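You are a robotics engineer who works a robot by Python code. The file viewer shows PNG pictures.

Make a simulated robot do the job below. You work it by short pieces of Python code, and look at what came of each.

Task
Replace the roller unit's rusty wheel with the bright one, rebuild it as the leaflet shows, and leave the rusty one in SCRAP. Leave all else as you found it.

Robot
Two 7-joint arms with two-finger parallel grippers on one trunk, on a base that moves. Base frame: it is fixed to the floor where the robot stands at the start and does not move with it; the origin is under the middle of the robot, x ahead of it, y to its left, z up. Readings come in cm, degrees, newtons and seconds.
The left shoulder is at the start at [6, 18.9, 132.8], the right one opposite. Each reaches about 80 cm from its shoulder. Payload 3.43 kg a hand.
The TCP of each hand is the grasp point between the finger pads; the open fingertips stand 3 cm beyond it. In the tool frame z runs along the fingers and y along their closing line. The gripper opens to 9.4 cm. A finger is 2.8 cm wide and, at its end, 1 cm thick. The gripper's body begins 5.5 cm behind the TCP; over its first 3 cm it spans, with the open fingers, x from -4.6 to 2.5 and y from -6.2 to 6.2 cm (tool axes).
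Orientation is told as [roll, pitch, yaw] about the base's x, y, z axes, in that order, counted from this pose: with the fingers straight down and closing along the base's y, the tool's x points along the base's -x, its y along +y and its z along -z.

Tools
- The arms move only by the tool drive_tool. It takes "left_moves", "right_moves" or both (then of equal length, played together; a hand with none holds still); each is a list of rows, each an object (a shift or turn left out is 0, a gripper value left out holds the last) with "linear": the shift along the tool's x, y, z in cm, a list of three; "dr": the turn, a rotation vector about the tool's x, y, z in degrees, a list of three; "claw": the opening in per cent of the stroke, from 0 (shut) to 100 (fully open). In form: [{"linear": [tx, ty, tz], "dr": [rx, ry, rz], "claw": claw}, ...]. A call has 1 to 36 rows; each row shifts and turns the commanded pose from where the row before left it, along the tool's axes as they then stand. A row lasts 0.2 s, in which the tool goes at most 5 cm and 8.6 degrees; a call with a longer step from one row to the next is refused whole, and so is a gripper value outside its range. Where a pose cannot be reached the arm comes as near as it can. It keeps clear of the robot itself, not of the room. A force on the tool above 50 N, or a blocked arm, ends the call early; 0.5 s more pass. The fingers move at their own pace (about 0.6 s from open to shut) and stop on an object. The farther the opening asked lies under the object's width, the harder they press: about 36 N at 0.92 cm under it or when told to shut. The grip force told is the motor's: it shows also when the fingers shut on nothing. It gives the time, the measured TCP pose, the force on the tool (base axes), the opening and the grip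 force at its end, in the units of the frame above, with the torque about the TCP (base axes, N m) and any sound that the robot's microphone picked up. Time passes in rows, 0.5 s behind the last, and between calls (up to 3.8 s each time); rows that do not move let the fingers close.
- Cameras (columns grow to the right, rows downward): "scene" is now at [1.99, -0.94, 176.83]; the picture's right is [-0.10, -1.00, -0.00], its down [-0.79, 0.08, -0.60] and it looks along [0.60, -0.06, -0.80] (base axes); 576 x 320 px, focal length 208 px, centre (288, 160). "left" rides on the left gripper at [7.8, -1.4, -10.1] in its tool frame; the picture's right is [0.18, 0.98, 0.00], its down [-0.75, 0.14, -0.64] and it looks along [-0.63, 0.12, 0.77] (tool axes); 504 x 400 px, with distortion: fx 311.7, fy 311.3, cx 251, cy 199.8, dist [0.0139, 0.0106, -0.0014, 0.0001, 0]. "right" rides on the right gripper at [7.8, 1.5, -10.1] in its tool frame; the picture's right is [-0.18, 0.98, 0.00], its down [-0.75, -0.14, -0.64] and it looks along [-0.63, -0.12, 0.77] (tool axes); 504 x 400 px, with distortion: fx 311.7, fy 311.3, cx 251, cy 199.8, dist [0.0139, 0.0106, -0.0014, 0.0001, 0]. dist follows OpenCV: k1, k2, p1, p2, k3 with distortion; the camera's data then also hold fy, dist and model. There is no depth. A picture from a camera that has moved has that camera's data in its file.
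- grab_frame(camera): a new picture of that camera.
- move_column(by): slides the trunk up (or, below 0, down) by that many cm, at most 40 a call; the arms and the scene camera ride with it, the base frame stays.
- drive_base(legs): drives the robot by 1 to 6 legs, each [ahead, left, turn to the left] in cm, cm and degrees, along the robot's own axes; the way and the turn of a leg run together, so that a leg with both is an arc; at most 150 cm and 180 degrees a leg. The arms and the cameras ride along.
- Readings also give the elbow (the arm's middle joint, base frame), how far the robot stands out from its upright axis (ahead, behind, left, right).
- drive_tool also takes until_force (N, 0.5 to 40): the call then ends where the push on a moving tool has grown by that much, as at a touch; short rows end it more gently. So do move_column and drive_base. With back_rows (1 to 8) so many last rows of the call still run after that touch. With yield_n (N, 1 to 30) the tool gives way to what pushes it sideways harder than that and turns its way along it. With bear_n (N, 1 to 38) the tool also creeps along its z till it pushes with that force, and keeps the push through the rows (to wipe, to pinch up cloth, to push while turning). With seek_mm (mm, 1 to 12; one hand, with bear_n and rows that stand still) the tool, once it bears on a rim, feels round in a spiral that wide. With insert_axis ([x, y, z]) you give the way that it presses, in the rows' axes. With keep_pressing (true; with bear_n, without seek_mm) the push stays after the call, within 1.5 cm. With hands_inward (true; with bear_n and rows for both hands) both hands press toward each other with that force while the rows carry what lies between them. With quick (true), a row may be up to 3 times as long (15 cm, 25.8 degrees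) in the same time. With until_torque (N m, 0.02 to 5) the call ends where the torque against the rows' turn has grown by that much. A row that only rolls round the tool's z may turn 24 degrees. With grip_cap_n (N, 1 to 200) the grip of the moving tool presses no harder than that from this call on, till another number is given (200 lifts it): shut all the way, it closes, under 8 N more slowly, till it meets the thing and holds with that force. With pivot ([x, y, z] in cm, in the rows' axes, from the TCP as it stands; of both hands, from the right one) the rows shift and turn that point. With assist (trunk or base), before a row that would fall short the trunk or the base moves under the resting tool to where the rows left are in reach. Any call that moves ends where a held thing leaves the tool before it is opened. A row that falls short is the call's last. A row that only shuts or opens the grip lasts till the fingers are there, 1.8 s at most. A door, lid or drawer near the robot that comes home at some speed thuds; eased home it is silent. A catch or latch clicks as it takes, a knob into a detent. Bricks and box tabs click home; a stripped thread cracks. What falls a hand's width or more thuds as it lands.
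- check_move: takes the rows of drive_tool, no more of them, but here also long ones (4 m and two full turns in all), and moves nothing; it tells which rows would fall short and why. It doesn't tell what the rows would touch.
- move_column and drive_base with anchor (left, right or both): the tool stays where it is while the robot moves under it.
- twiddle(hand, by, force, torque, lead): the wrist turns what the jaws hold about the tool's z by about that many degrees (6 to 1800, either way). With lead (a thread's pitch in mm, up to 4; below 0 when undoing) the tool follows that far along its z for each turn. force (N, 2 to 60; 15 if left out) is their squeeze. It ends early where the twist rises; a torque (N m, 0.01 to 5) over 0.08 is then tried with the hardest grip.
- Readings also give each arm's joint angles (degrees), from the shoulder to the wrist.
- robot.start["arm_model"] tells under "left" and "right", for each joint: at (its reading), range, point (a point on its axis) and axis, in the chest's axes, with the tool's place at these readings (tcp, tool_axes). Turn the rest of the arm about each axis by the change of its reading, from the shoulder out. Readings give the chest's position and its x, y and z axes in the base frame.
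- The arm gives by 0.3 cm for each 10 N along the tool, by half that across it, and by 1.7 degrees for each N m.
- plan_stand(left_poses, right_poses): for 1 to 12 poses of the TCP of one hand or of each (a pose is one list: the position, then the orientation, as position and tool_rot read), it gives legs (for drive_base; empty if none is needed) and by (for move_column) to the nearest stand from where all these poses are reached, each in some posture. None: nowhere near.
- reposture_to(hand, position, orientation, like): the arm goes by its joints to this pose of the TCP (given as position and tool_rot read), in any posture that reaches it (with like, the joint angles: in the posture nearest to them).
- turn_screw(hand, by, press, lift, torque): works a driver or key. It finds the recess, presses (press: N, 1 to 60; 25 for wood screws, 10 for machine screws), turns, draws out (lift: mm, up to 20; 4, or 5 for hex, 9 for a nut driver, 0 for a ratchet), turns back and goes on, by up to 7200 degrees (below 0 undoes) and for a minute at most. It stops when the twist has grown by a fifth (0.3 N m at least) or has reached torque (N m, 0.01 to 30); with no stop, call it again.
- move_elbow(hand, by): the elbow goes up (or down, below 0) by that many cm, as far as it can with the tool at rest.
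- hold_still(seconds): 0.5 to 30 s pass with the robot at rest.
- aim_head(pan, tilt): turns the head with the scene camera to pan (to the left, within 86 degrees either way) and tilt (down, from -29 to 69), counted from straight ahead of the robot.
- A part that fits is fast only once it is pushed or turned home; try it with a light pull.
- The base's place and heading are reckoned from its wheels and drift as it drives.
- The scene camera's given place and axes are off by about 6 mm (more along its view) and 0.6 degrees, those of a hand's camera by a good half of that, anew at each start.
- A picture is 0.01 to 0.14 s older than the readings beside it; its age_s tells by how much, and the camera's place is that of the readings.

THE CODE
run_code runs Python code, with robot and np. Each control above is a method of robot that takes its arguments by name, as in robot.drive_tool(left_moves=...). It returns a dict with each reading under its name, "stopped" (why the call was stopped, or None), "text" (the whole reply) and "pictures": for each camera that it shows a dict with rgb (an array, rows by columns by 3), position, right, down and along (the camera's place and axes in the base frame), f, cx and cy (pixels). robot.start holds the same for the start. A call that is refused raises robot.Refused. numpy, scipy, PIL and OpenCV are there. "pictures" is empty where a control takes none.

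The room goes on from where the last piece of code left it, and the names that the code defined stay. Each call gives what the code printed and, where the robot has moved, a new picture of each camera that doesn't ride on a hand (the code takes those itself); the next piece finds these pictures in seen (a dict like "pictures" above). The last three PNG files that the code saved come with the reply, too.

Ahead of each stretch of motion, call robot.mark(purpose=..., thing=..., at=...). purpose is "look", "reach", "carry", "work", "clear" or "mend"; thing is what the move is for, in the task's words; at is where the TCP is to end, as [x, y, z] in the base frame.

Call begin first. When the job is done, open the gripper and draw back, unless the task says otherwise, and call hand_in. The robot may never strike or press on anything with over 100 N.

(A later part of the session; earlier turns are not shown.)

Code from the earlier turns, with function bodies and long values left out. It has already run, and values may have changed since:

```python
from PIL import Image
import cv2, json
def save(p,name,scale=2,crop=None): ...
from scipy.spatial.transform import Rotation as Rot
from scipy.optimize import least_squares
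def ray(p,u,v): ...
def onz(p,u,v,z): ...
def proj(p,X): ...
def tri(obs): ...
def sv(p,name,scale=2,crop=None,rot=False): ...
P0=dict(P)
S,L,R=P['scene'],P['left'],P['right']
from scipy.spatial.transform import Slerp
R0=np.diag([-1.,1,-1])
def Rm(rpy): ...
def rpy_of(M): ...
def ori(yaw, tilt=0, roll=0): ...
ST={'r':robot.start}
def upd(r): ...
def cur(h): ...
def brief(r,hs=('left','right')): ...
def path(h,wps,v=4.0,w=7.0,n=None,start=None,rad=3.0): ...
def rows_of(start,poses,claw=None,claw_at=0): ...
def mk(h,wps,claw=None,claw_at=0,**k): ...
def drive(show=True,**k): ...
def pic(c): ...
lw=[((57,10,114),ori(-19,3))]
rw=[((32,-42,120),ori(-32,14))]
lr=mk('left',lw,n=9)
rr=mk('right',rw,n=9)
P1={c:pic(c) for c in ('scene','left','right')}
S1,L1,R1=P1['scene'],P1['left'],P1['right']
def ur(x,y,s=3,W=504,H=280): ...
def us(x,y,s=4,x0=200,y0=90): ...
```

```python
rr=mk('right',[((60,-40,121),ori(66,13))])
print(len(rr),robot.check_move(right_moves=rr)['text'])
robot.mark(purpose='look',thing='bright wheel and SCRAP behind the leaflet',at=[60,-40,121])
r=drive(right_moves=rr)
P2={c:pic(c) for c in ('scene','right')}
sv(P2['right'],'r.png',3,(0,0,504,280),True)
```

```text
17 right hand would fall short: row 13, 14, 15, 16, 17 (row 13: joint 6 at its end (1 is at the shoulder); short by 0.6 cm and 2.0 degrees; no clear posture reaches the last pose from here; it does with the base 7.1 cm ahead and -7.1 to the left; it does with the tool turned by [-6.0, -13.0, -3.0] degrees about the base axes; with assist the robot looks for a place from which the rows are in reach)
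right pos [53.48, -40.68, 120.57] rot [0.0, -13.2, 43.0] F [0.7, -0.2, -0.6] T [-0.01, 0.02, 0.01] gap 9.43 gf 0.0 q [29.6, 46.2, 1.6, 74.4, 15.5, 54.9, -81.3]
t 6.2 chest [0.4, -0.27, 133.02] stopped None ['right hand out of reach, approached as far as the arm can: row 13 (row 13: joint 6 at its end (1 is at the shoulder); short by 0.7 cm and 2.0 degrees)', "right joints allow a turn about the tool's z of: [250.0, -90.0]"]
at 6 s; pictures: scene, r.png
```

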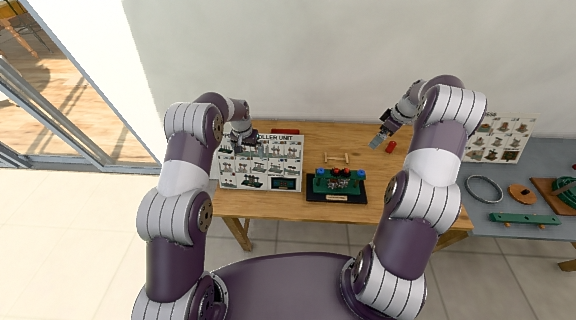

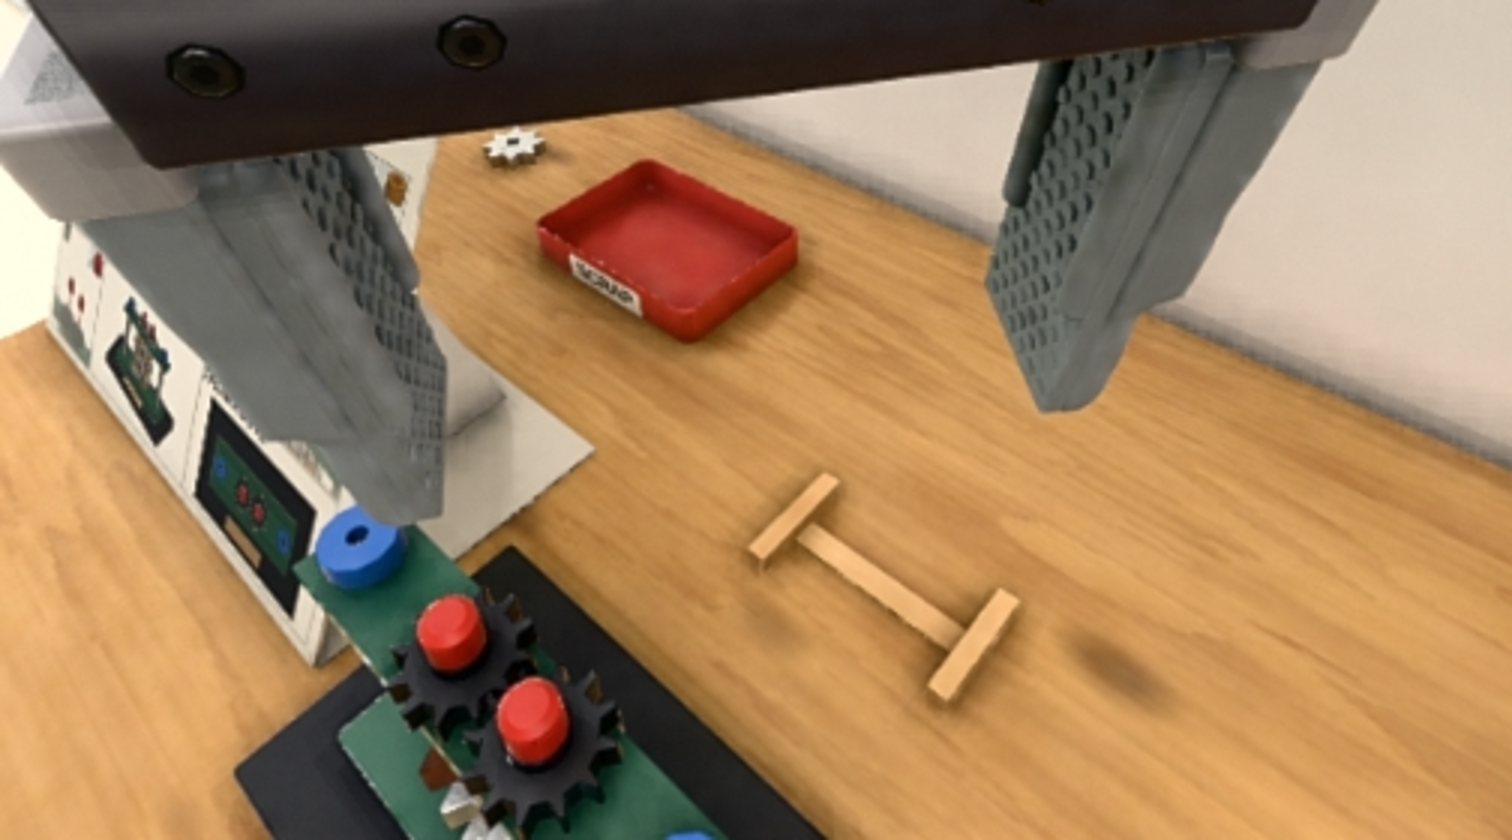

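```python
S2,R2=P2['scene'],P2['right']
print('redR',tri([(R2,*ur(531,705)),(R1,*ur(160,603))]))
print('redL',tri([(R2,*ur(451,620)),(S1,*us(546,318))]))
print('blueL',tri([(R2,*ur(357,537)),(L,68/2-.5,357/2-.5),(S1,*us(483,321))]))
print('rack LN',tri([(R2,*ur(757,556)),(R1,*ur(121,615))]))
print('rack LF',tri([(R2,*ur(832,478)),(R1,*ur(114,526))]))
print('tray FR',tri([(R2,*ur(797,232)),(S1,*us(396,158))]))
print('tray FL',tri([(R2,*ur(648,160)),(S1,*us(286,155))]))
print('leaf NR',tri([(R2,*ur(313,665)),(L1,*ur(1352,838)),(L,331/2-.5,221/2-.5)]))
print('leaf TR',tri([(R2,*ur(438,140)),(S1,*us(416,178))]))
for n,(x,y,z) in dict(wheel=(513,143,83.2),trayNR=(692,340,82),trayNL=(542,255,82),trayFRb=(797,262,82),foot=(595,450,82.2),tabfar=(680,108,82),tabfar2=(1512,462,82),tabNL=(0,342,82)).items():
    print(n,onz(R2,*ur(x,y),z).round(1))
sv(R2,'r.png',10,(300,200,400,260),True)
AM=robot.start['arm_model']
def fk(h,q,full=False):
    m=AM[h];T=np.eye(4);pts=[]
    for i in range(7):
        a=np.array(m['axis'][i]);a=a/np.linalg.norm(a);p=np.array(m['point'][i])
        pts.append(T[:3,:3]@p+T[:3,3])
        Ri=Rot.from_rotvec(a*np.radians(q[i]-m['at'][i])).as_matrix()
        Ti=np.eye(4);Ti[:3,:3]=Ri;Ti[:3,3]=p-Ri@p;T=T@Ti
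    pos=T[:3,:3]@np.array(m['tcp'])+T[:3,3];M=T[:3,:3]@np.array(m['tool_axes']).T
    return (pos,M,np.array(pts)) if full else (pos,M)
r=ST['r']
for h in('left','right'):
    p,M=fk(h,r[h+'_joint angles']);print(p+r['chest position'],rpy_of(M),r[h+'_position'],r[h+'_tool_rot'])
```

```text
redR (array([ 52.73, -31.75, 100.02]), [array([-1.2, -3.2]), array([3.4, 0.2])])
redL (array([ 53.23, -27.38, 100.1 ]), [array([ 1.1, -3.6]), array([-0.3, -0.7])])
blueL (array([ 54.29, -20.63,  98.64]), [array([ 0.6, -2.1]), array([-0.3,  0.7]), array([-0.2, -0.3])])
rack LN (array([ 69.52, -28.29,  84.06]), [array([-0.4, -0.8]), array([1.1, 0. ])])
rack LF (array([ 75.85, -29.47,  84.45]), [array([-0.5, -1.1]), array([1.4, 0.1])])
tray FR (array([ 93.83, -16.34,  86.06]), [array([-0. ,  0.1]), array([0., 0.])])
tray FL (array([96.79,  0.51, 85.62]), [array([ 0.2, -0.3]), array([ 0. , -0.2])])
leaf NR (array([ 52.92, -11.74,  83.12]), [array([ 0.7, -1.5]), array([ 0. , -0.2]), array([0.3, 1.8])])
leaf TR (array([ 67.36, -14.35, 108.21]), [array([-1.4,  3.3]), array([0. , 1.1])])
wheel [96.  16.5 83.2]
trayNR [ 83.4 -13.6  82. ]
trayNL [85.4  3.2 82. ]
trayFRb [ 95.  -15.6  82. ]
foot [ 71.8 -14.3  82.2]
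tabfar [110.8   7.8  82. ]
tabfar2 [ 99.6 -62.3  82. ]
tabNL [57.2 31.8 82. ]
[ 56.91219564  10.20999942 114.28169259] [  0.11372404  -3.11166323 -19.08170676] [56.83, 10.17, 114.12] [0.1, -2.9, -19.1]
[ 53.36808196 -40.63936404 120.81916582] [-9.51576330e-04 -1.32185893e+01  4.30884941e+01] [53.48, -40.68, 120.57] [0.0, -13.2, 43.0]
at 6 s; pictures: r.png
```

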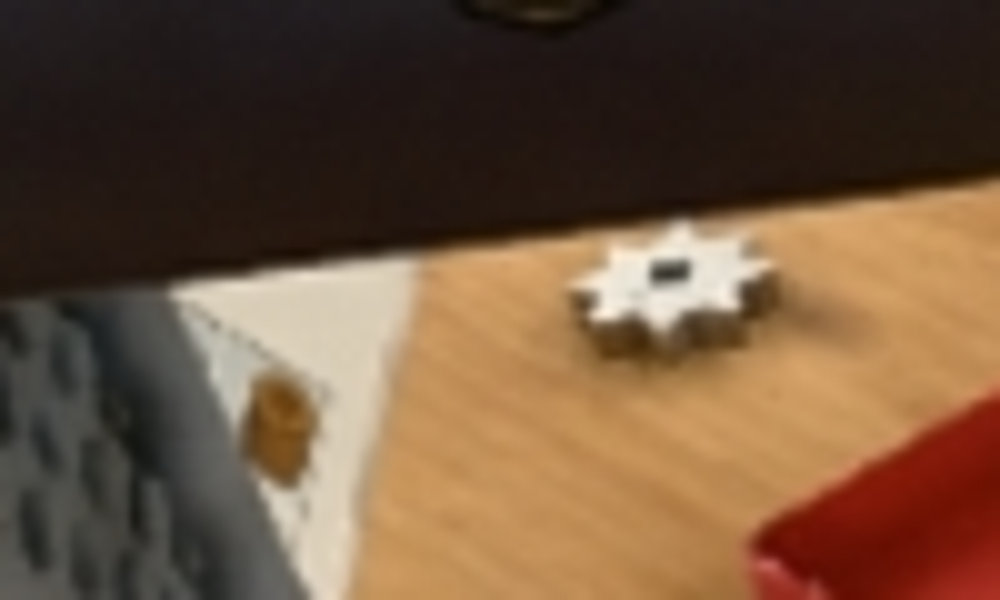

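```python
for n,(u,v) in dict(wallcorner=(172,176),sill=(100,173),sill2=(0,166),BL=(0,319),B2=(130,319),leg=(247,250),mid=(0,240)).items():
    print(n,onz(S2,u,v,0).round(1))
for n,(u,v) in dict(tNL=(210,213),tN=(300,219),tNR=(473,227),tFR=(424,125),tF=(260,119)).items():
    print(n,onz(S2,u,v,82).round(1))
print(proj(S2,[[0,60,0],[10,70,0],[65,65,0],[65,95,0],[-20,60,0],[0,95,0]]).round())
def ik(h,pos,M,chest=None,heading=0,q0=None):
    r=ST['r'];chest=np.array(r['chest position'] if chest is None else chest,float)
    H=Rot.from_euler('z',heading,degrees=True).as_matrix()
    p=H.T@(np.array(pos,float)-chest);M=H.T@M
    lo,hi=np.array(AM[h]['range']).T
    q0=np.clip(np.array(r[h+'_joint angles'] if q0 is None else q0,float),lo+1,hi-1)
    def f(q):
        a,B=fk(h,q);return np.r_[a-p,np.degrees(Rot.from_matrix(B@M.T).as_rotvec())*0.3,(q-q0)*0.0005]
    s=least_squares(f,q0,bounds=(lo+0.5,hi-0.5))
    pts=fk(h,s.x,True)[2]@H.T+chest
    return s.x.round(1),np.linalg.norm(s.fun[:6]).round(2),pts.round(1)
for cz in (133,125,118,112):
  for tilt in (0,20,35,45):
    best=0
    for d in np.arange(45,80,1.):
        q,e,_=ik('right',(6+d,-18.9,86),ori(0,tilt),chest=(0,0,cz))
        if e>0.1:break
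        best=d
    print(cz,tilt,best)
print(robot.plan_stand(left_poses=[[95,16,86,0,0,-90]])['text'])
print(robot.plan_stand(right_poses=[[88,-10,87,0,-30,30],[53,-27,104,0,0,-9]])['text'])
sv(S2,'s.png',3)
```

```text
wallcorner [127.1 104.6   0. ]
sill [138.  178.6   0. ]
sill2 [157.5 286.7   0. ]
BL [ 20.5 193.2   0. ]
B2 [ 11.9 105.6   0. ]
leg [48.6 27.8  0. ]
mid [ 76.5 231.4   0. ]
tNL [45.8 32.6 82. ]
tN [ 38.6 -10.1  82. ]
tNR [ 27.  -88.9  82. ]
tFR [ 93.9 -99.6  82. ]
tF [110.3   7.5  82. ]
[[196. 333.]
 [183. 316.]
 [203. 234.]
 [166. 238.]
 [190. 377.]
 [141. 340.]]
133 0 53.0
133 20 59.0
133 35 62.0
133 45 0
125 0 55.0
125 20 62.0
125 35 66.0
125 45 0
118 0 56.0
118 20 64.0
118 35 69.0
118 45 0
112 0 55.0
112 20 65.0
112 35 70.0
112 45 72.0
legs: [[45.0, 0.0, 0.0]]
by: -10.0
legs: [[30.0, 0.0, 0.0]]
by: -10.0
at 6 s; pictures: scene, s.png
```

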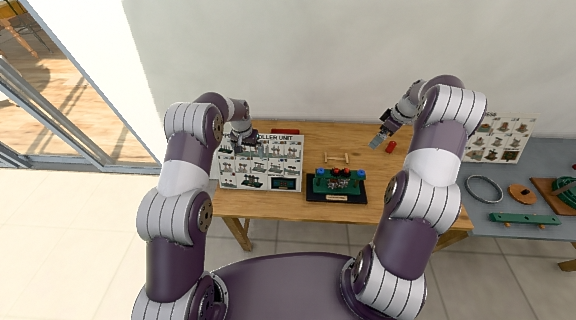

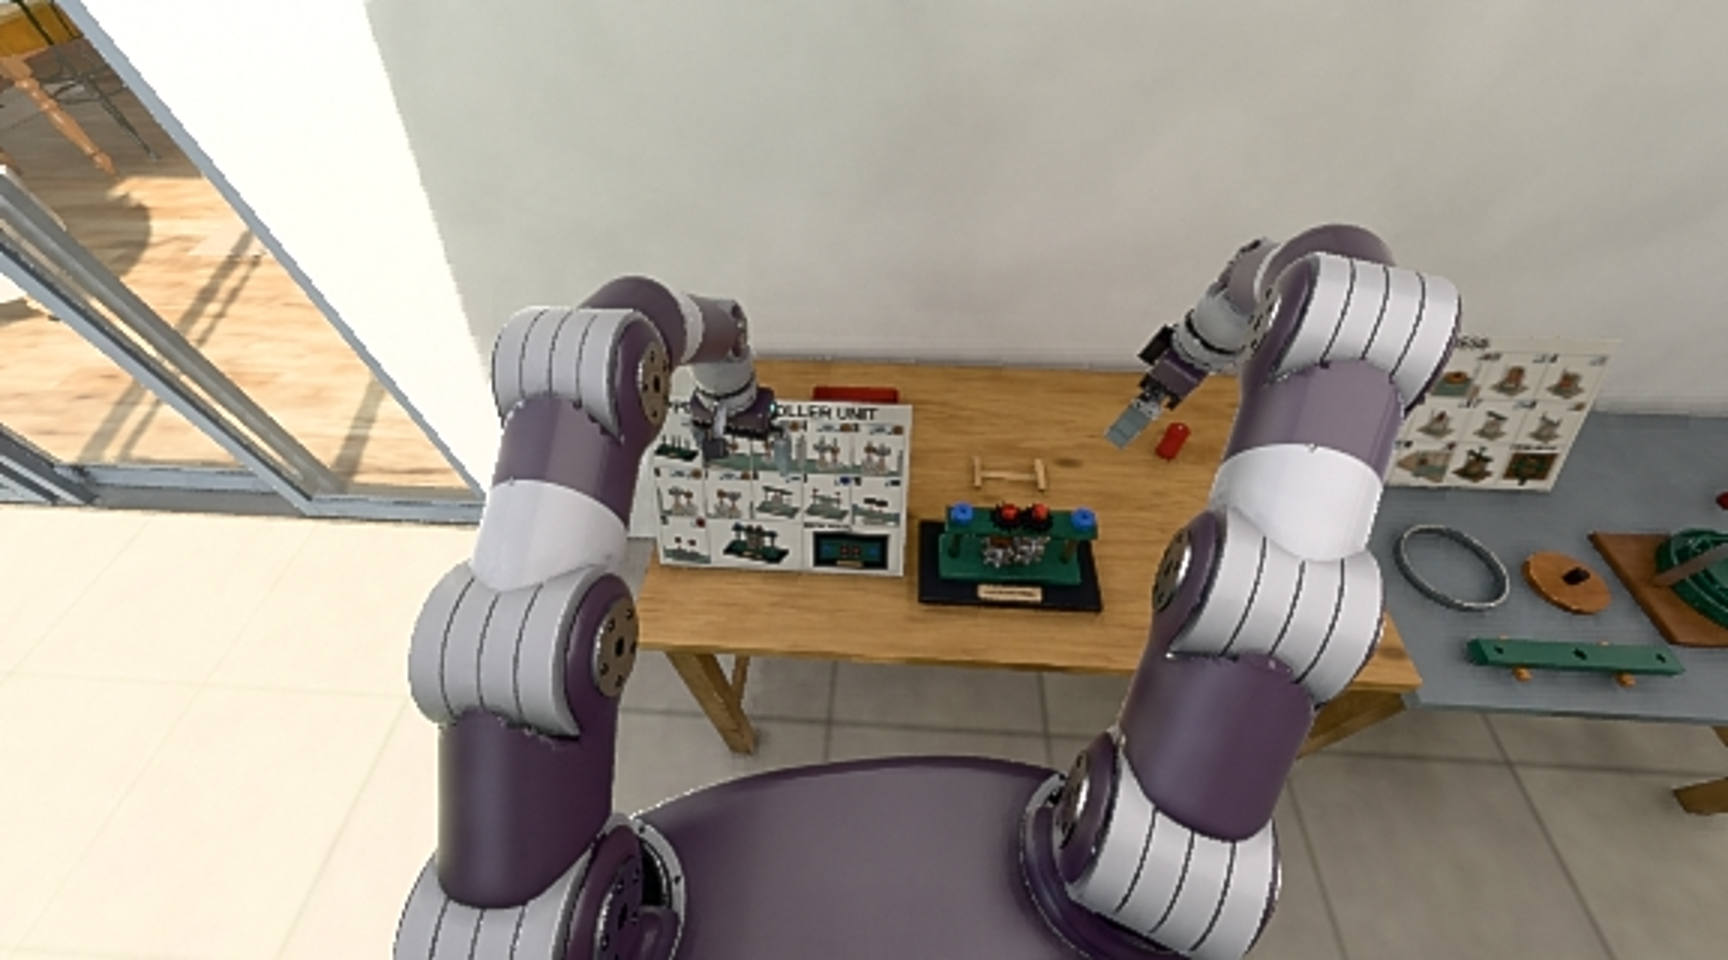

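```python
def camof(h,pos,M):
    # camera data for a tool pose (nominal mount)
    c=CAM[h];return dict(position=np.array(pos)+M@c['p'],right=M@c['R'][:,0],down=M@c['R'][:,1],along=M@c['R'][:,2],f=311.7,fy=311.3,cx=251.,cy=199.8,dist=np.array([0.0139,0.0106,-0.0014,0.0001,0]))
CAM={}
for h in('left','right'):
    p=P0[h];M=Rm(robot.start[h+'_tool_rot']);t=np.array(robot.start[h+'_position'])
    CAM[h]=dict(p=M.T@(p['position']-t),R=M.T@np.stack([p['right'],p['down'],p['along']],1))
    print(CAM[h])
for pos,yaw,tilt in [((30,18,108),-62,25),((28,16,108),-55,25),((27,14,110),-55,18)]:
    M=ori(yaw,tilt);c=camof('left',pos,M)
    print(pos,c['position'].round(1),proj(c,[[44.5,-4.4,100],[44.5,-4.4,86],[44.5,4.6,99],[44.5,-13.4,99],[40,-35,82]]).round().tolist(),ik('left',pos,M)[:2])
print(robot.check_move(left_moves=mk('left',[((28,16,108),ori(-55,25))]))['text'])
```

```text
{'p': array([  7.89777289,  -1.47223687, -10.17881633]), 'R': array([[ 0.18389972, -0.75257853, -0.63223736],
       [ 0.98289794,  0.14222241,  0.11666343],
       [ 0.00203645, -0.64296723,  0.76590249]])}
{'p': array([  7.81524787,   1.43130058, -10.13389261]), 'R': array([[-1.85211606e-01, -7.53231459e-01, -6.31035861e-01],
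       [ 9.82680793e-01, -1.42396236e-01, -1.18437345e-01],
       [-6.08158871e-04, -6.42165120e-01,  7.66594259e-01]])}
(30, 18, 108) [ 23.3  27.4 113.9] [[239.0, 228.0], [248.0, 140.0], [288.0, 200.0], [206.0, 235.0], [149.0, 177.0]] (array([  19.4,  -17.5,   81.7,  102. ,   69.5,   26.4, -147.8]), np.float64(0.0))
(28, 16, 108) [ 20.2  24.5 113.9] [[236.0, 226.0], [246.0, 137.0], [291.0, 202.0], [197.0, 232.0], [131.0, 168.0]] (array([  14.6,  -17.5,   77.9,  112.9,   95.8,   23.4, -163.9]), np.float64(0.0))
(27, 14, 110) [ 19.7  21.9 117.2] [[251.0, 236.0], [256.0, 153.0], [308.0, 207.0], [208.0, 247.0], [138.0, 191.0]] (array([   1.5,  -17.5,   67.7,  121.2,   95.4,   14.9, -150.8]), np.float64(0.0))
every row is in reach
at 6 s; pictures: scene
```

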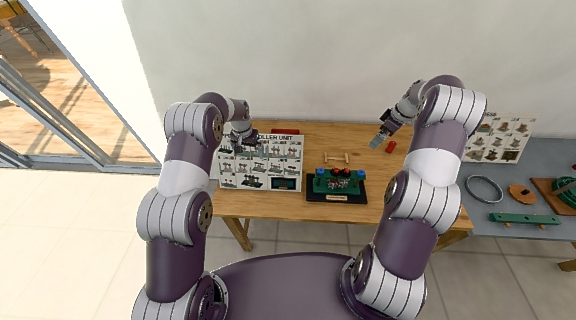

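```python
def ok(**k):
    t=robot.check_move(**k)['text']
    if 'every row is in reach' not in t: raise Exception(t)
lr=mk('left',[((30,18,110),ori(-58,22))],n=11)
rr=mk('right',[((51.3,-36,111),ori(81))],n=11,claw=60)
ok(left_moves=lr,right_moves=rr)
robot.mark(purpose='reach',thing='roller unit (red cap)',at=[51.3,-36,111])
r=drive(left_moves=lr,right_moves=rr)
P3={c:pic(c) for c in ('scene','left','right')}
sv(P3['right'],'r.png',3,(0,0,504,280),True)
sv(P3['left'],'l.png',3,(0,0,504,280),True)
print(r['stands out'])
```

```text
left pos [30.19, 18.07, 109.74] rot [0.1, -22.3, -58.3] F [0.5, -0.3, -0.4] T [-0.07, 0.01, 0.0] gap 9.42 gf 0.1 q [16.5, -18.0, 74.8, 108.1, 69.0, 23.1, -140.8]
right pos [51.31, -35.98, 111.1] rot [-0.1, 0.0, 80.9] F [0.9, 0.1, -0.3] T [0.02, 0.01, -0.02] gap 5.6 gf 0.0 q [20.5, 49.0, 8.5, 79.6, 0.0, 42.7, -101.5]
t 8.9 chest [0.15, -0.09, 133.14] stopped None ["left joints allow a turn about the tool's z of: [30.0, -360.0]", "right joints allow a turn about the tool's z of: [270.0, -70.0]"]
[56.5, 23.0, 29.5, 46.0]
at 9 s; pictures: scene, r.png, l.png
```

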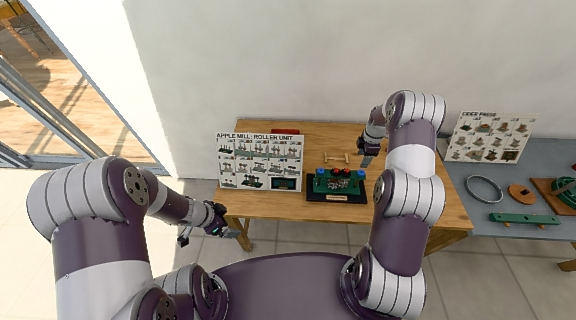

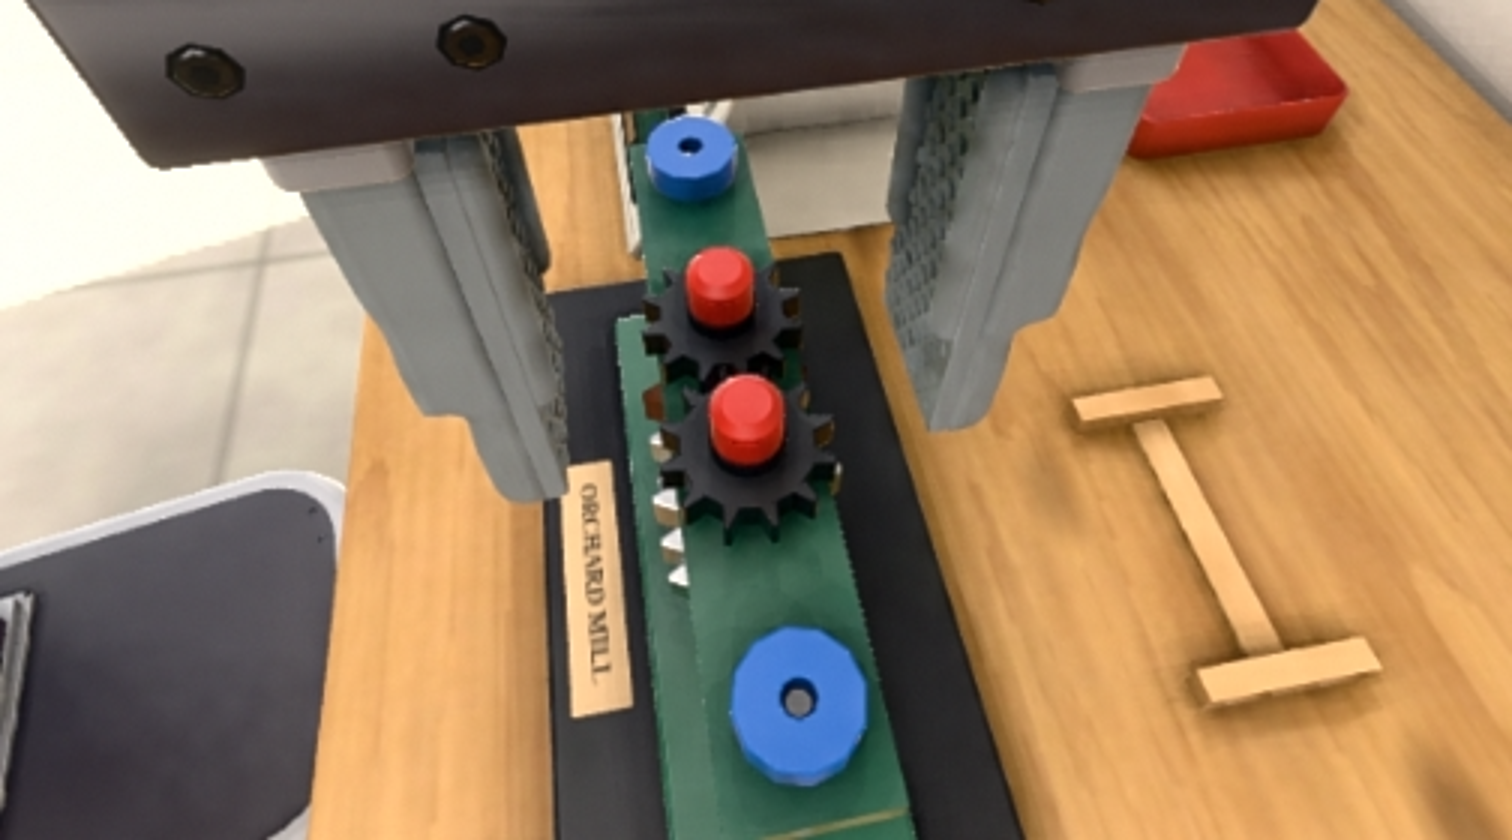

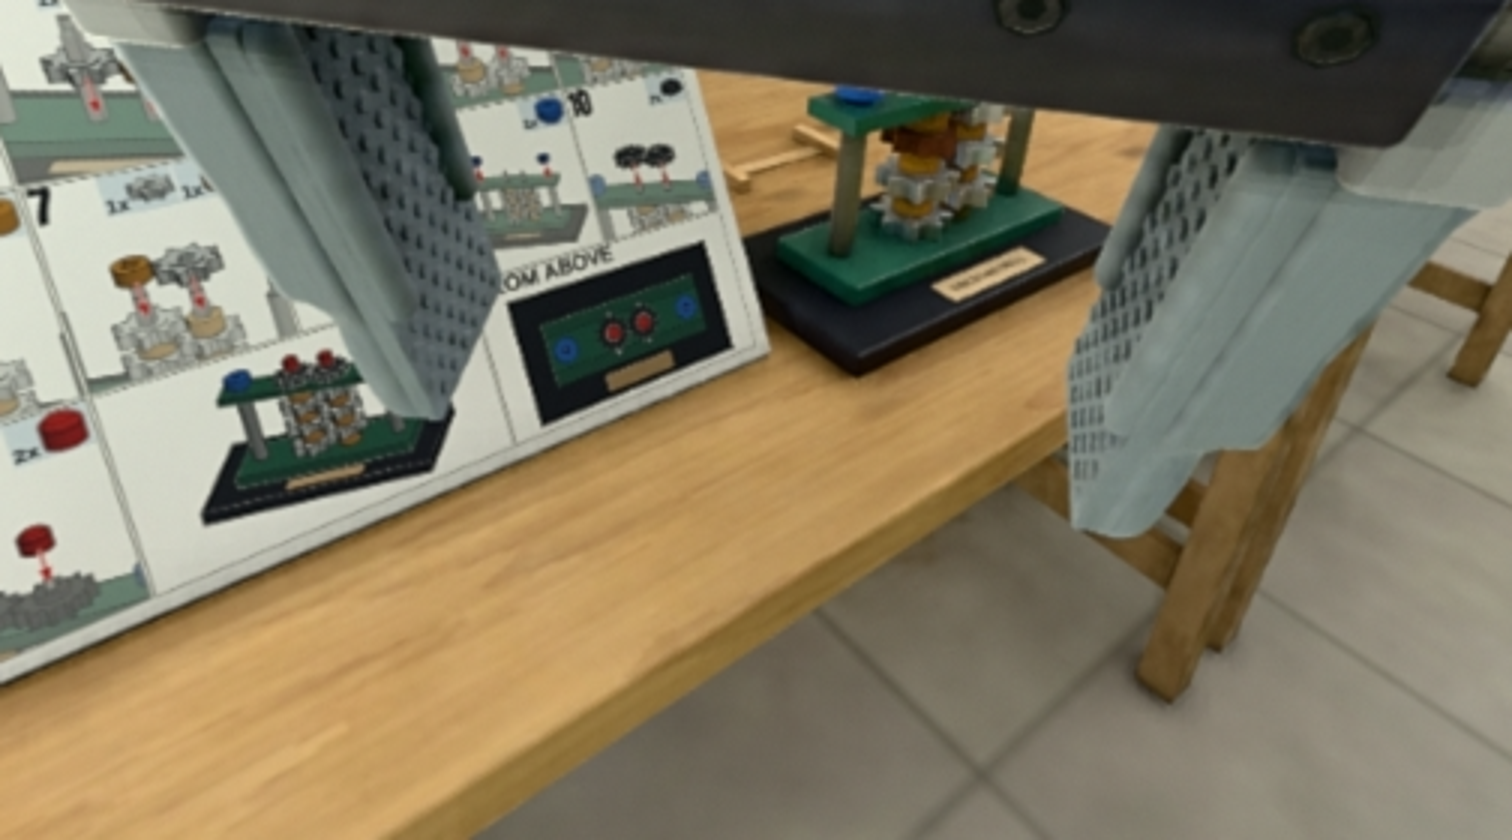

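```python
S3,L3,R3=P3['scene'],P3['left'],P3['right']
for z in (15,25,35):
    print(z,[onz(R3,*ur(*p),z).round(1).tolist() for p in [(345,490),(290,472),(0,550),(32,595),(0,820),(305,820)]])
print('edge',onz(R3,*ur(348,480),82).round(1),onz(R3,*ur(310,830),82).round(1))
print('redR',tri([(R3,*ur(747,404)),(R2,*ur(531,705)),(R1,*ur(160,603))]))
print('redL',tri([(R3,*ur(720,271)),(R2,*ur(451,620))]))
print('blueL',tri([(R3,*ur(690,146)),(R2,*ur(357,537))]))
print('blueR',tri([(R3,*ur(798,699)),(R1,*ur(370,530))]))
print('label',tri([(R3,*ur(572,717)),(R,516/2-.5,332/2-.5),(L3,*ur(1045,260))]))
sv(R3,'r.png',2.5,None,True)
sv(L3,'l.png',10,(130,150,260,255),True)
```

```text
15 [[19.0, 20.3, 15.0], [12.9, 25.0, 15.0], [-18.0, 26.2, 15.0], [-14.0, 19.3, 15.0], [-13.7, -3.2, 15.0], [13.3, -13.5, 15.0]]
25 [[21.8, 14.3, 25.0], [16.3, 18.6, 25.0], [-11.8, 19.7, 25.0], [-8.1, 13.4, 25.0], [-7.8, -7.0, 25.0], [16.6, -16.3, 25.0]]
35 [[24.6, 8.3, 35.0], [19.6, 12.1, 35.0], [-5.5, 13.1, 35.0], [-2.2, 7.5, 35.0], [-2.0, -10.8, 35.0], [19.9, -19.1, 35.0]]
edge [ 37.9 -19.3  82. ] [ 35.7 -32.6  82. ]
redR (array([ 52.65, -31.74, 100.14]), [array([-0.8, -1. ]), array([-0.2, -3.4]), array([3.8, 0.3])])
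redL (array([ 53.16, -27.99, 101.2 ]), [array([-0.5,  1. ]), array([ 0., -1.])])
blueL (array([ 54.5 , -20.36,  98.47]), [array([-0.4,  0.4]), array([ 0.2, -0.5])])
blueR (array([ 51.42, -38.43,  98.82]), [array([ 0.1, -2.3]), array([ 1.3, -0.2])])
label (array([ 45.25, -32.99,  84.35]), [array([ 1.4, -1.3]), array([0.2, 0.9]), array([ 0.4, -0.3])])
at 9 s; pictures: r.png, l.png
```

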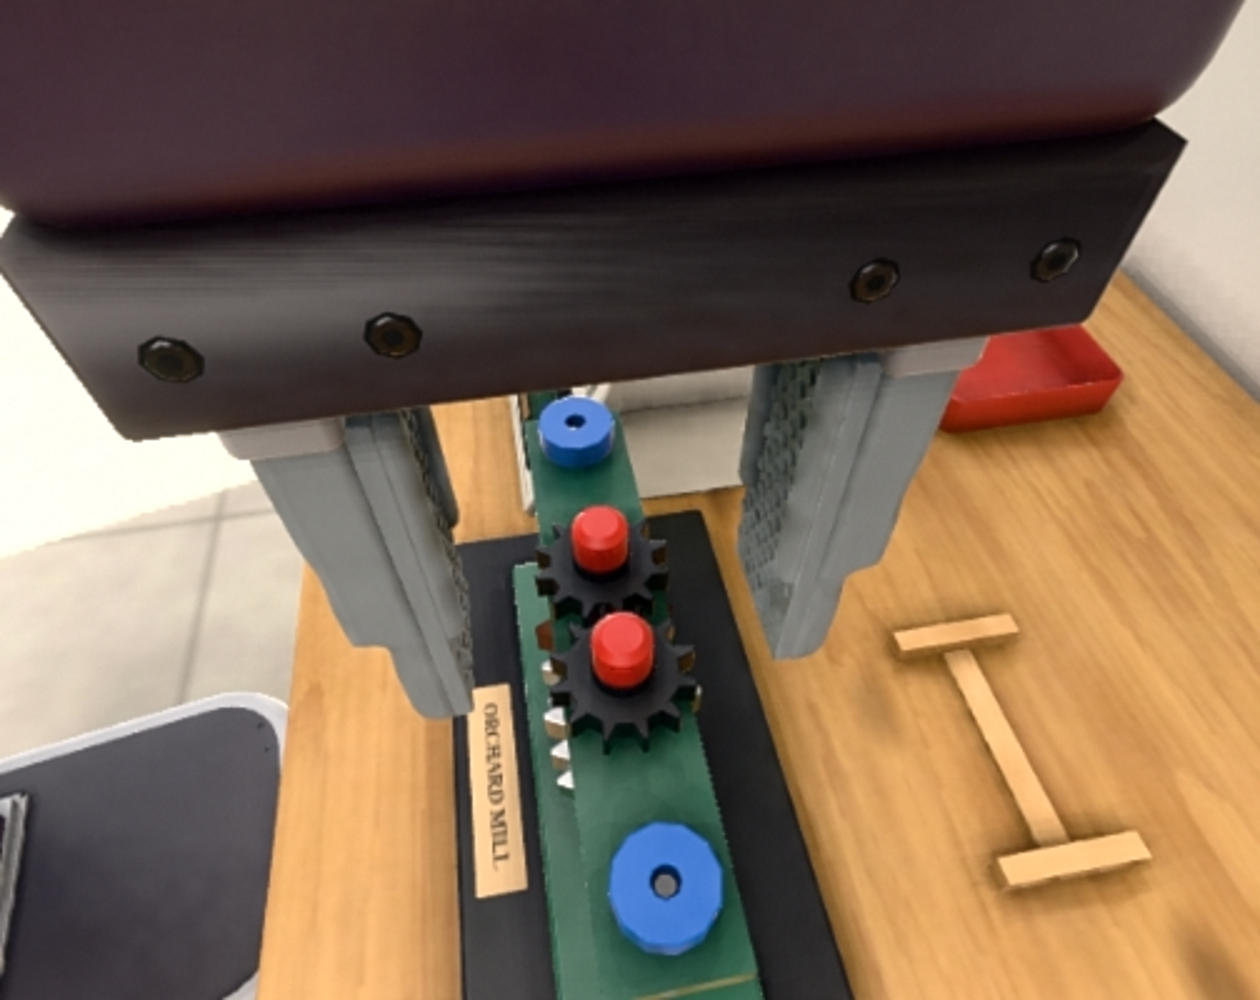

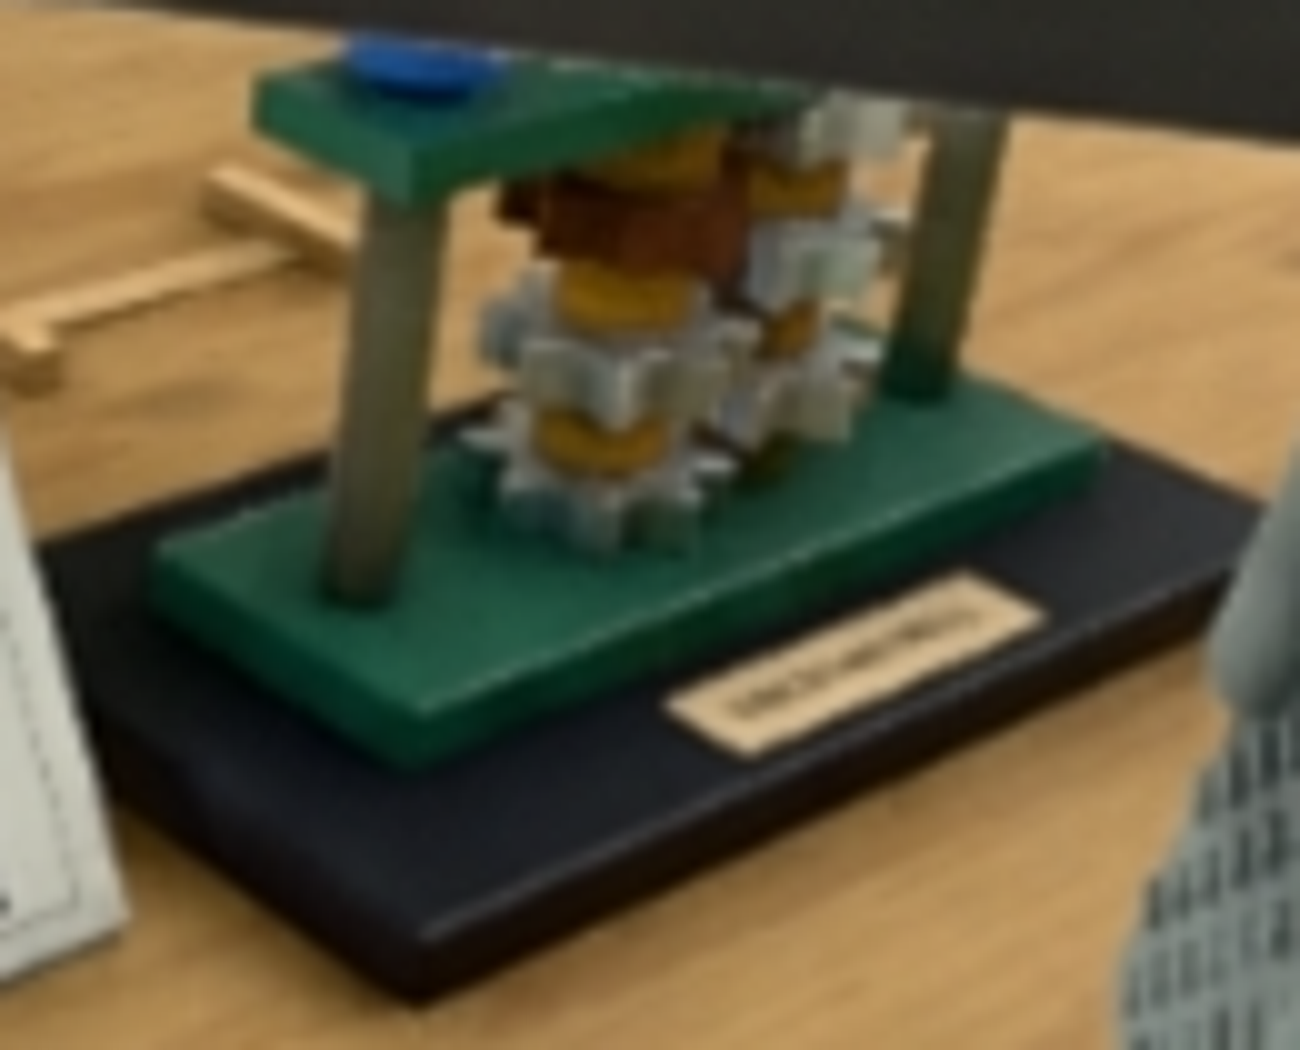

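```python
robot.mark(purpose='reach',thing='roller unit',at=[51.3,-36,111])
r=upd(robot.drive_base(legs=[[18.0,-14.5,-9.3]],anchor='right'))
brief(r);print(r['robot x, y, heading'],r['stands out'])
P4={c:pic(c) for c in ('scene','left','right')}
sv(P4['right'],'r.png',3,(0,0,504,280),True)
sv(P4['left'],'l.png',3,(0,0,504,280),True)
```

```text
left pos [49.36, -3.21, 109.77] rot [0.0, -22.3, -67.4] F [-0.8, 0.6, -0.2] T [-0.03, -0.02, 0.0] gap 9.42 gf 0.1 q [16.2, -17.8, 74.3, 108.4, 68.8, 23.1, -140.2]
right pos [51.4, -36.15, 111.27] rot [0.0, 0.1, 80.9] F [-0.3, -0.4, -0.2] T [0.03, -0.02, -0.01] gap 5.6 gf 0.0 q [-8.8, 22.5, 23.3, 116.2, -0.4, 18.0, -81.0]
t 14.0 chest [17.02, -16.28, 133.11] stopped None []
[16.57, -16.65, -9.0] [42.1, 25.9, 29.6, 26.3]
at 14 s; pictures: scene, r.png, l.png
```

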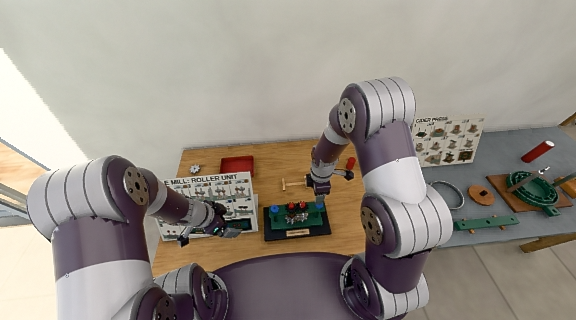

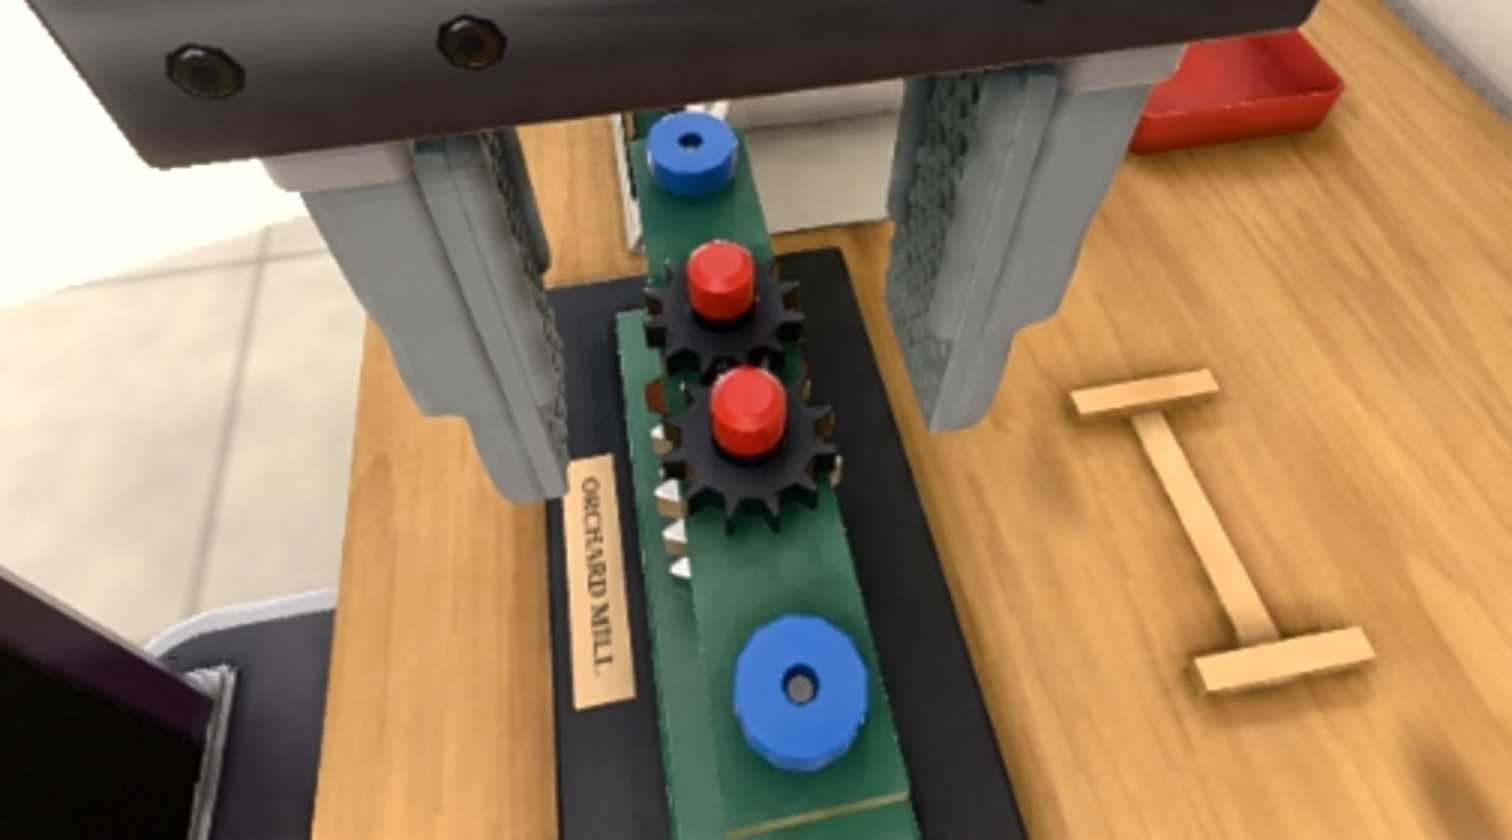

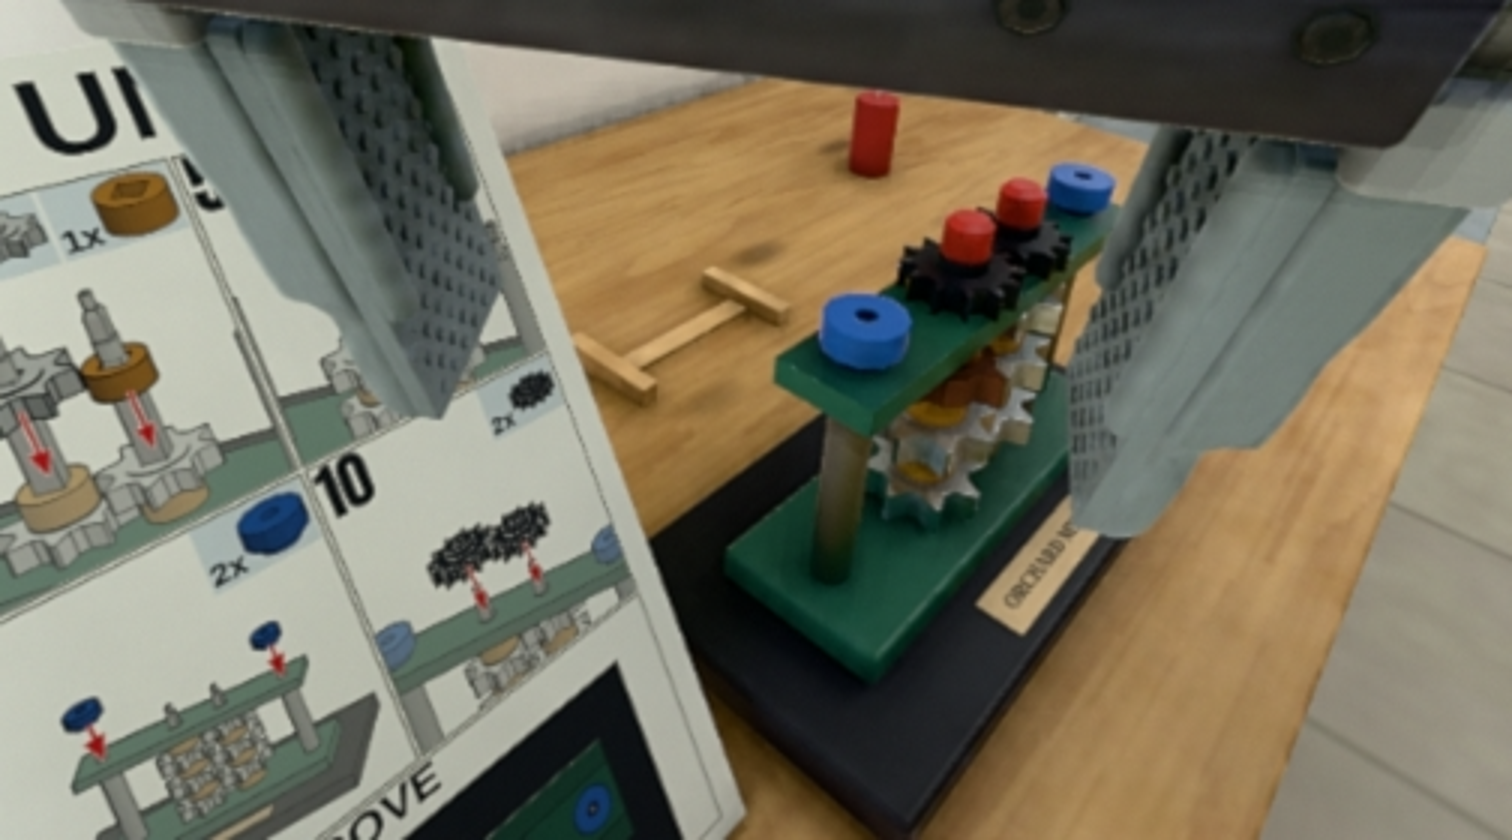

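```python
S4,L4,R4=P4['scene'],P4['left'],P4['right']
from PIL import ImageDraw
V=dict(R0=R,R1=R1,R2=R2,R3=R3,R4=R4,L0=L,L3=L3,L4=L4)
def u2(x,y): return (x/2-.5,y/2-.5)
def u10(x,y): return (260-x/10-.5,255-y/10-.5)
OB={
 'nutR':dict(R1=ur(370,530),R3=ur(798,699),R4=ur(800,683),L4=ur(1082,176)),
 'nutL':dict(R2=ur(357,537),R3=ur(690,146),R4=ur(690,141),L4=ur(867,316),L0=u2(68,359)),
 'capR':dict(R1=ur(160,603),R2=ur(531,705),R3=ur(747,404),R4=ur(748,395),L4=ur(1022,189)),
 'capL':dict(R2=ur(451,620),R3=ur(720,271),R4=ur(721,264),L4=ur(970,221)),
 'labNR':dict(R0=u2(516,332),R3=ur(572,717),R4=ur(576,710),L3=u10(1046,614)),
 'labFR':dict(R0=u2(518,357),R3=ur(633,707),R4=ur(636,698),L3=u10(962,572)),
 'labFL':dict(R0=u2(649,354),R3=ur(610,460),R4=ur(611,453),L3=u10(665,706),L4=ur(977,602),L0=u2(114,133)),
 'labNL':dict(R0=u2(651,330),L3=u10(747,756),L4=ur(1022,634),L0=u2(110,93)),
 'plNL':dict(R2=ur(339,733),R3=ur(616,319),R4=ur(616,314),L3=u10(420,714),L4=ur(876,660),L0=u2(225,184)),
 'plNR':dict(R0=u2(435,378),R1=ur(526,747),L3=u10(1102,440)),
 'brNL':dict(R2=ur(294,567),R3=ur(630,148),R4=ur(630,143),L3=u10(412,147),L4=ur(873,409)),
 'rkLN':dict(R2=ur(749,551),R3=ur(1075,399),R4=ur(1071,394),L4=ur(646,391)),
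 'rkLF':dict(R2=ur(826,473),R3=ur(1214,377),R4=ur(1210,369),R1=ur(102,528)),
 'rkRN':dict(R2=ur(942,699),R3=ur(1212,703),R4=ur(1208,691),L4=ur(790,306)),
}
def montage(items,name,hw=9,sc=9,cols=8):
    W=2*hw*sc;rows=(len(items)+cols-1)//cols
    im=Image.new('RGB',(cols*(W+4),rows*(W+4)))
    for i,(lab,p,(u,v)) in enumerate(items):
        A=np.array([[-sc,0,W/2+sc*u],[0,-sc,W/2+sc*v]],float)
        t=Image.fromarray(cv2.warpAffine(np.asarray(p['rgb']).astype(np.uint8),A,(W,W),flags=cv2.INTER_CUBIC))
        d=ImageDraw.Draw(t);c=W//2
        for a,b in((-16,-4),(4,16)):
            d.line([c+a,c,c+b,c],fill=(255,0,255));d.line([c,c+a,c,c+b],fill=(255,0,255))
        d.text((2,2),lab,fill=(0,255,255))
        im.paste(t,((i%cols)*(W+4),(i//cols)*(W+4)))
    im.save(name)
montage([(n+' '+k,V[k],uv) for n in OB for k,uv in OB[n].items()],'m.png')
def corr(p,x):
    B=np.stack([p['right'],p['down'],p['along']],1);U,_,Vt=np.linalg.svd(B);B=U@Vt
    B2=B@Rot.from_rotvec(np.radians(x[3:6])).as_matrix()
    q=dict(p);q['position']=p['position']+B@x[:3];q['right'],q['down'],q['along']=B2.T
    return q
def shift(p,x,c=(52.,-30,95)):
    c=np.array(c);Rr=Rot.from_rotvec(np.radians(x[3:6])).as_matrix();q=dict(p)
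    q['position']=Rr@(p['position']-c)+c+x[:3]
    for k in('right','down','along'):q[k]=Rr@p[k]
    return q
names=list(OB)
X0=np.array([tri([(V[k],*uv) for k,uv in OB[n].items()])[0] for n in names])
def cams(x):
    out={}
    for i,k in enumerate(V):
        p=corr(V[k],x[0:6] if k[0]=='R' else x[6:12])
        if k[1]!='4': p=shift(p,np.array([x[12],x[13],0,0,0,x[14]]))
        p=corr(p,x[15+6*i:21+6*i]);out[k]=p
    return out
NX=15+6*len(V)
def res(x):
    C=cams(x);X=x[NX:].reshape(-1,3);e=[]
    for n,Xn in zip(names,X):
        for k,uv in OB[n].items(): e+=list((proj(C[k],Xn)[0]-uv)/0.5)
    e+=list(x[:12]/np.array([.25,.25,.25,.3,.3,.3]*2))+list(x[12:15]/0.3)+list(x[15:NX]/np.array([.03,.03,.03,.05,.05,.05]*len(V)))
    return np.array(e)
s=least_squares(res,np.r_[np.zeros(NX),X0.ravel()],loss='soft_l1')
print(s.x[:15].round(2));C=cams(s.x)
for n,Xn in zip(names,s.x[NX:].reshape(-1,3)):
    print(n,Xn.round(2),{k:(proj(C[k],Xn)[0]-uv).round(1).tolist() for k,uv in OB[n].items()})
print(np.sqrt(np.diag(np.linalg.inv(s.jac.T@s.jac)))[:15].round(2))
```

```text
[-0.26  0.05 -0.68 -0.19  0.06  0.11 -0.09  0.48  0.17  0.18  0.08  0.62
  0.2  -0.18  0.17]
nutR [ 51.83 -38.68  98.56] {'R1': [-0.3, -0.2], 'R3': [-0.2, 0.2], 'R4': [-0.0, -0.0], 'L4': [-0.3, 0.1]}
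nutL [ 54.66 -20.61  98.68] {'R2': [-0.3, 0.4], 'R3': [0.3, -0.3], 'R4': [0.1, -0.2], 'L4': [-0.5, 0.8], 'L0': [0.9, 0.1]}
capR [ 52.96 -31.84 100.  ] {'R1': [1.6, 0.3], 'R2': [0.0, -0.7], 'R3': [-0.0, -0.2], 'R4': [-0.1, 0.0], 'L4': [0.1, -0.1]}
capL [ 53.67 -27.36 100.04] {'R2': [0.5, 0.1], 'R3': [-0.1, -0.2], 'R4': [-0.0, -0.1], 'L4': [0.2, 0.2]}
labNR [ 45.53 -33.39  84.37] {'R0': [0.6, 0.5], 'R3': [-0.1, -0.8], 'R4': [0.3, 0.1], 'L3': [0.1, -0.2]}
labFR [ 47.72 -33.75  84.39] {'R0': [-0.3, 0.1], 'R3': [-0.1, -0.1], 'R4': [0.1, 0.2], 'L3': [0.0, -0.2]}
labFL [ 49.26 -23.82  84.45] {'R0': [-0.1, 0.1], 'R3': [-0.0, 0.2], 'R4': [-0.2, 0.0], 'L3': [0.1, 0.4], 'L4': [0.2, -0.2], 'L0': [-0.1, -0.5]}
labNL [ 47.15 -23.6   84.29] {'R0': [-0.2, -0.1], 'L3': [0.0, 0.3], 'L4': [-0.0, 0.3], 'L0': [0.5, -0.2]}
plNL [ 51.22 -17.64  85.84] {'R2': [0.7, -0.3], 'R3': [-0.0, -0.1], 'R4': [-0.3, 0.0], 'L3': [0.6, -0.1], 'L4': [-0.1, -0.6], 'L0': [-1.6, 4.8]}
plNR [ 47.7  -40.26  85.51] {'R0': [-0.6, 0.1], 'R1': [0.5, -0.0], 'L3': [-0.1, -0.3]}
brNL [ 52.97 -18.02  96.83] {'R2': [-0.2, 0.0], 'R3': [0.1, 0.1], 'R4': [-0.2, 0.1], 'L3': [-0.3, 0.0], 'L4': [-0.1, -0.2]}
rkLN [ 70.26 -27.7   83.68] {'R2': [-0.1, 0.6], 'R3': [0.7, -0.7], 'R4': [-0.0, 0.0], 'L4': [0.2, 0.2]}
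rkLF [ 76.78 -28.97  84.25] {'R2': [-0.1, 0.5], 'R3': [0.3, 0.1], 'R4': [-0.0, -0.1], 'R1': [-0.2, -0.0]}
rkRN [ 68.22 -40.52  83.6 ] {'R2': [-2.0, -0.7], 'R3': [0.1, 0.4], 'R4': [-0.2, 0.3], 'L4': [-0.3, -0.1]}
[0.12 0.17 0.17 0.19 0.17 0.13 0.16 0.21 0.17 0.18 0.16 0.21 0.06 0.06
 0.13]
at 14 s; pictures: m.png
```

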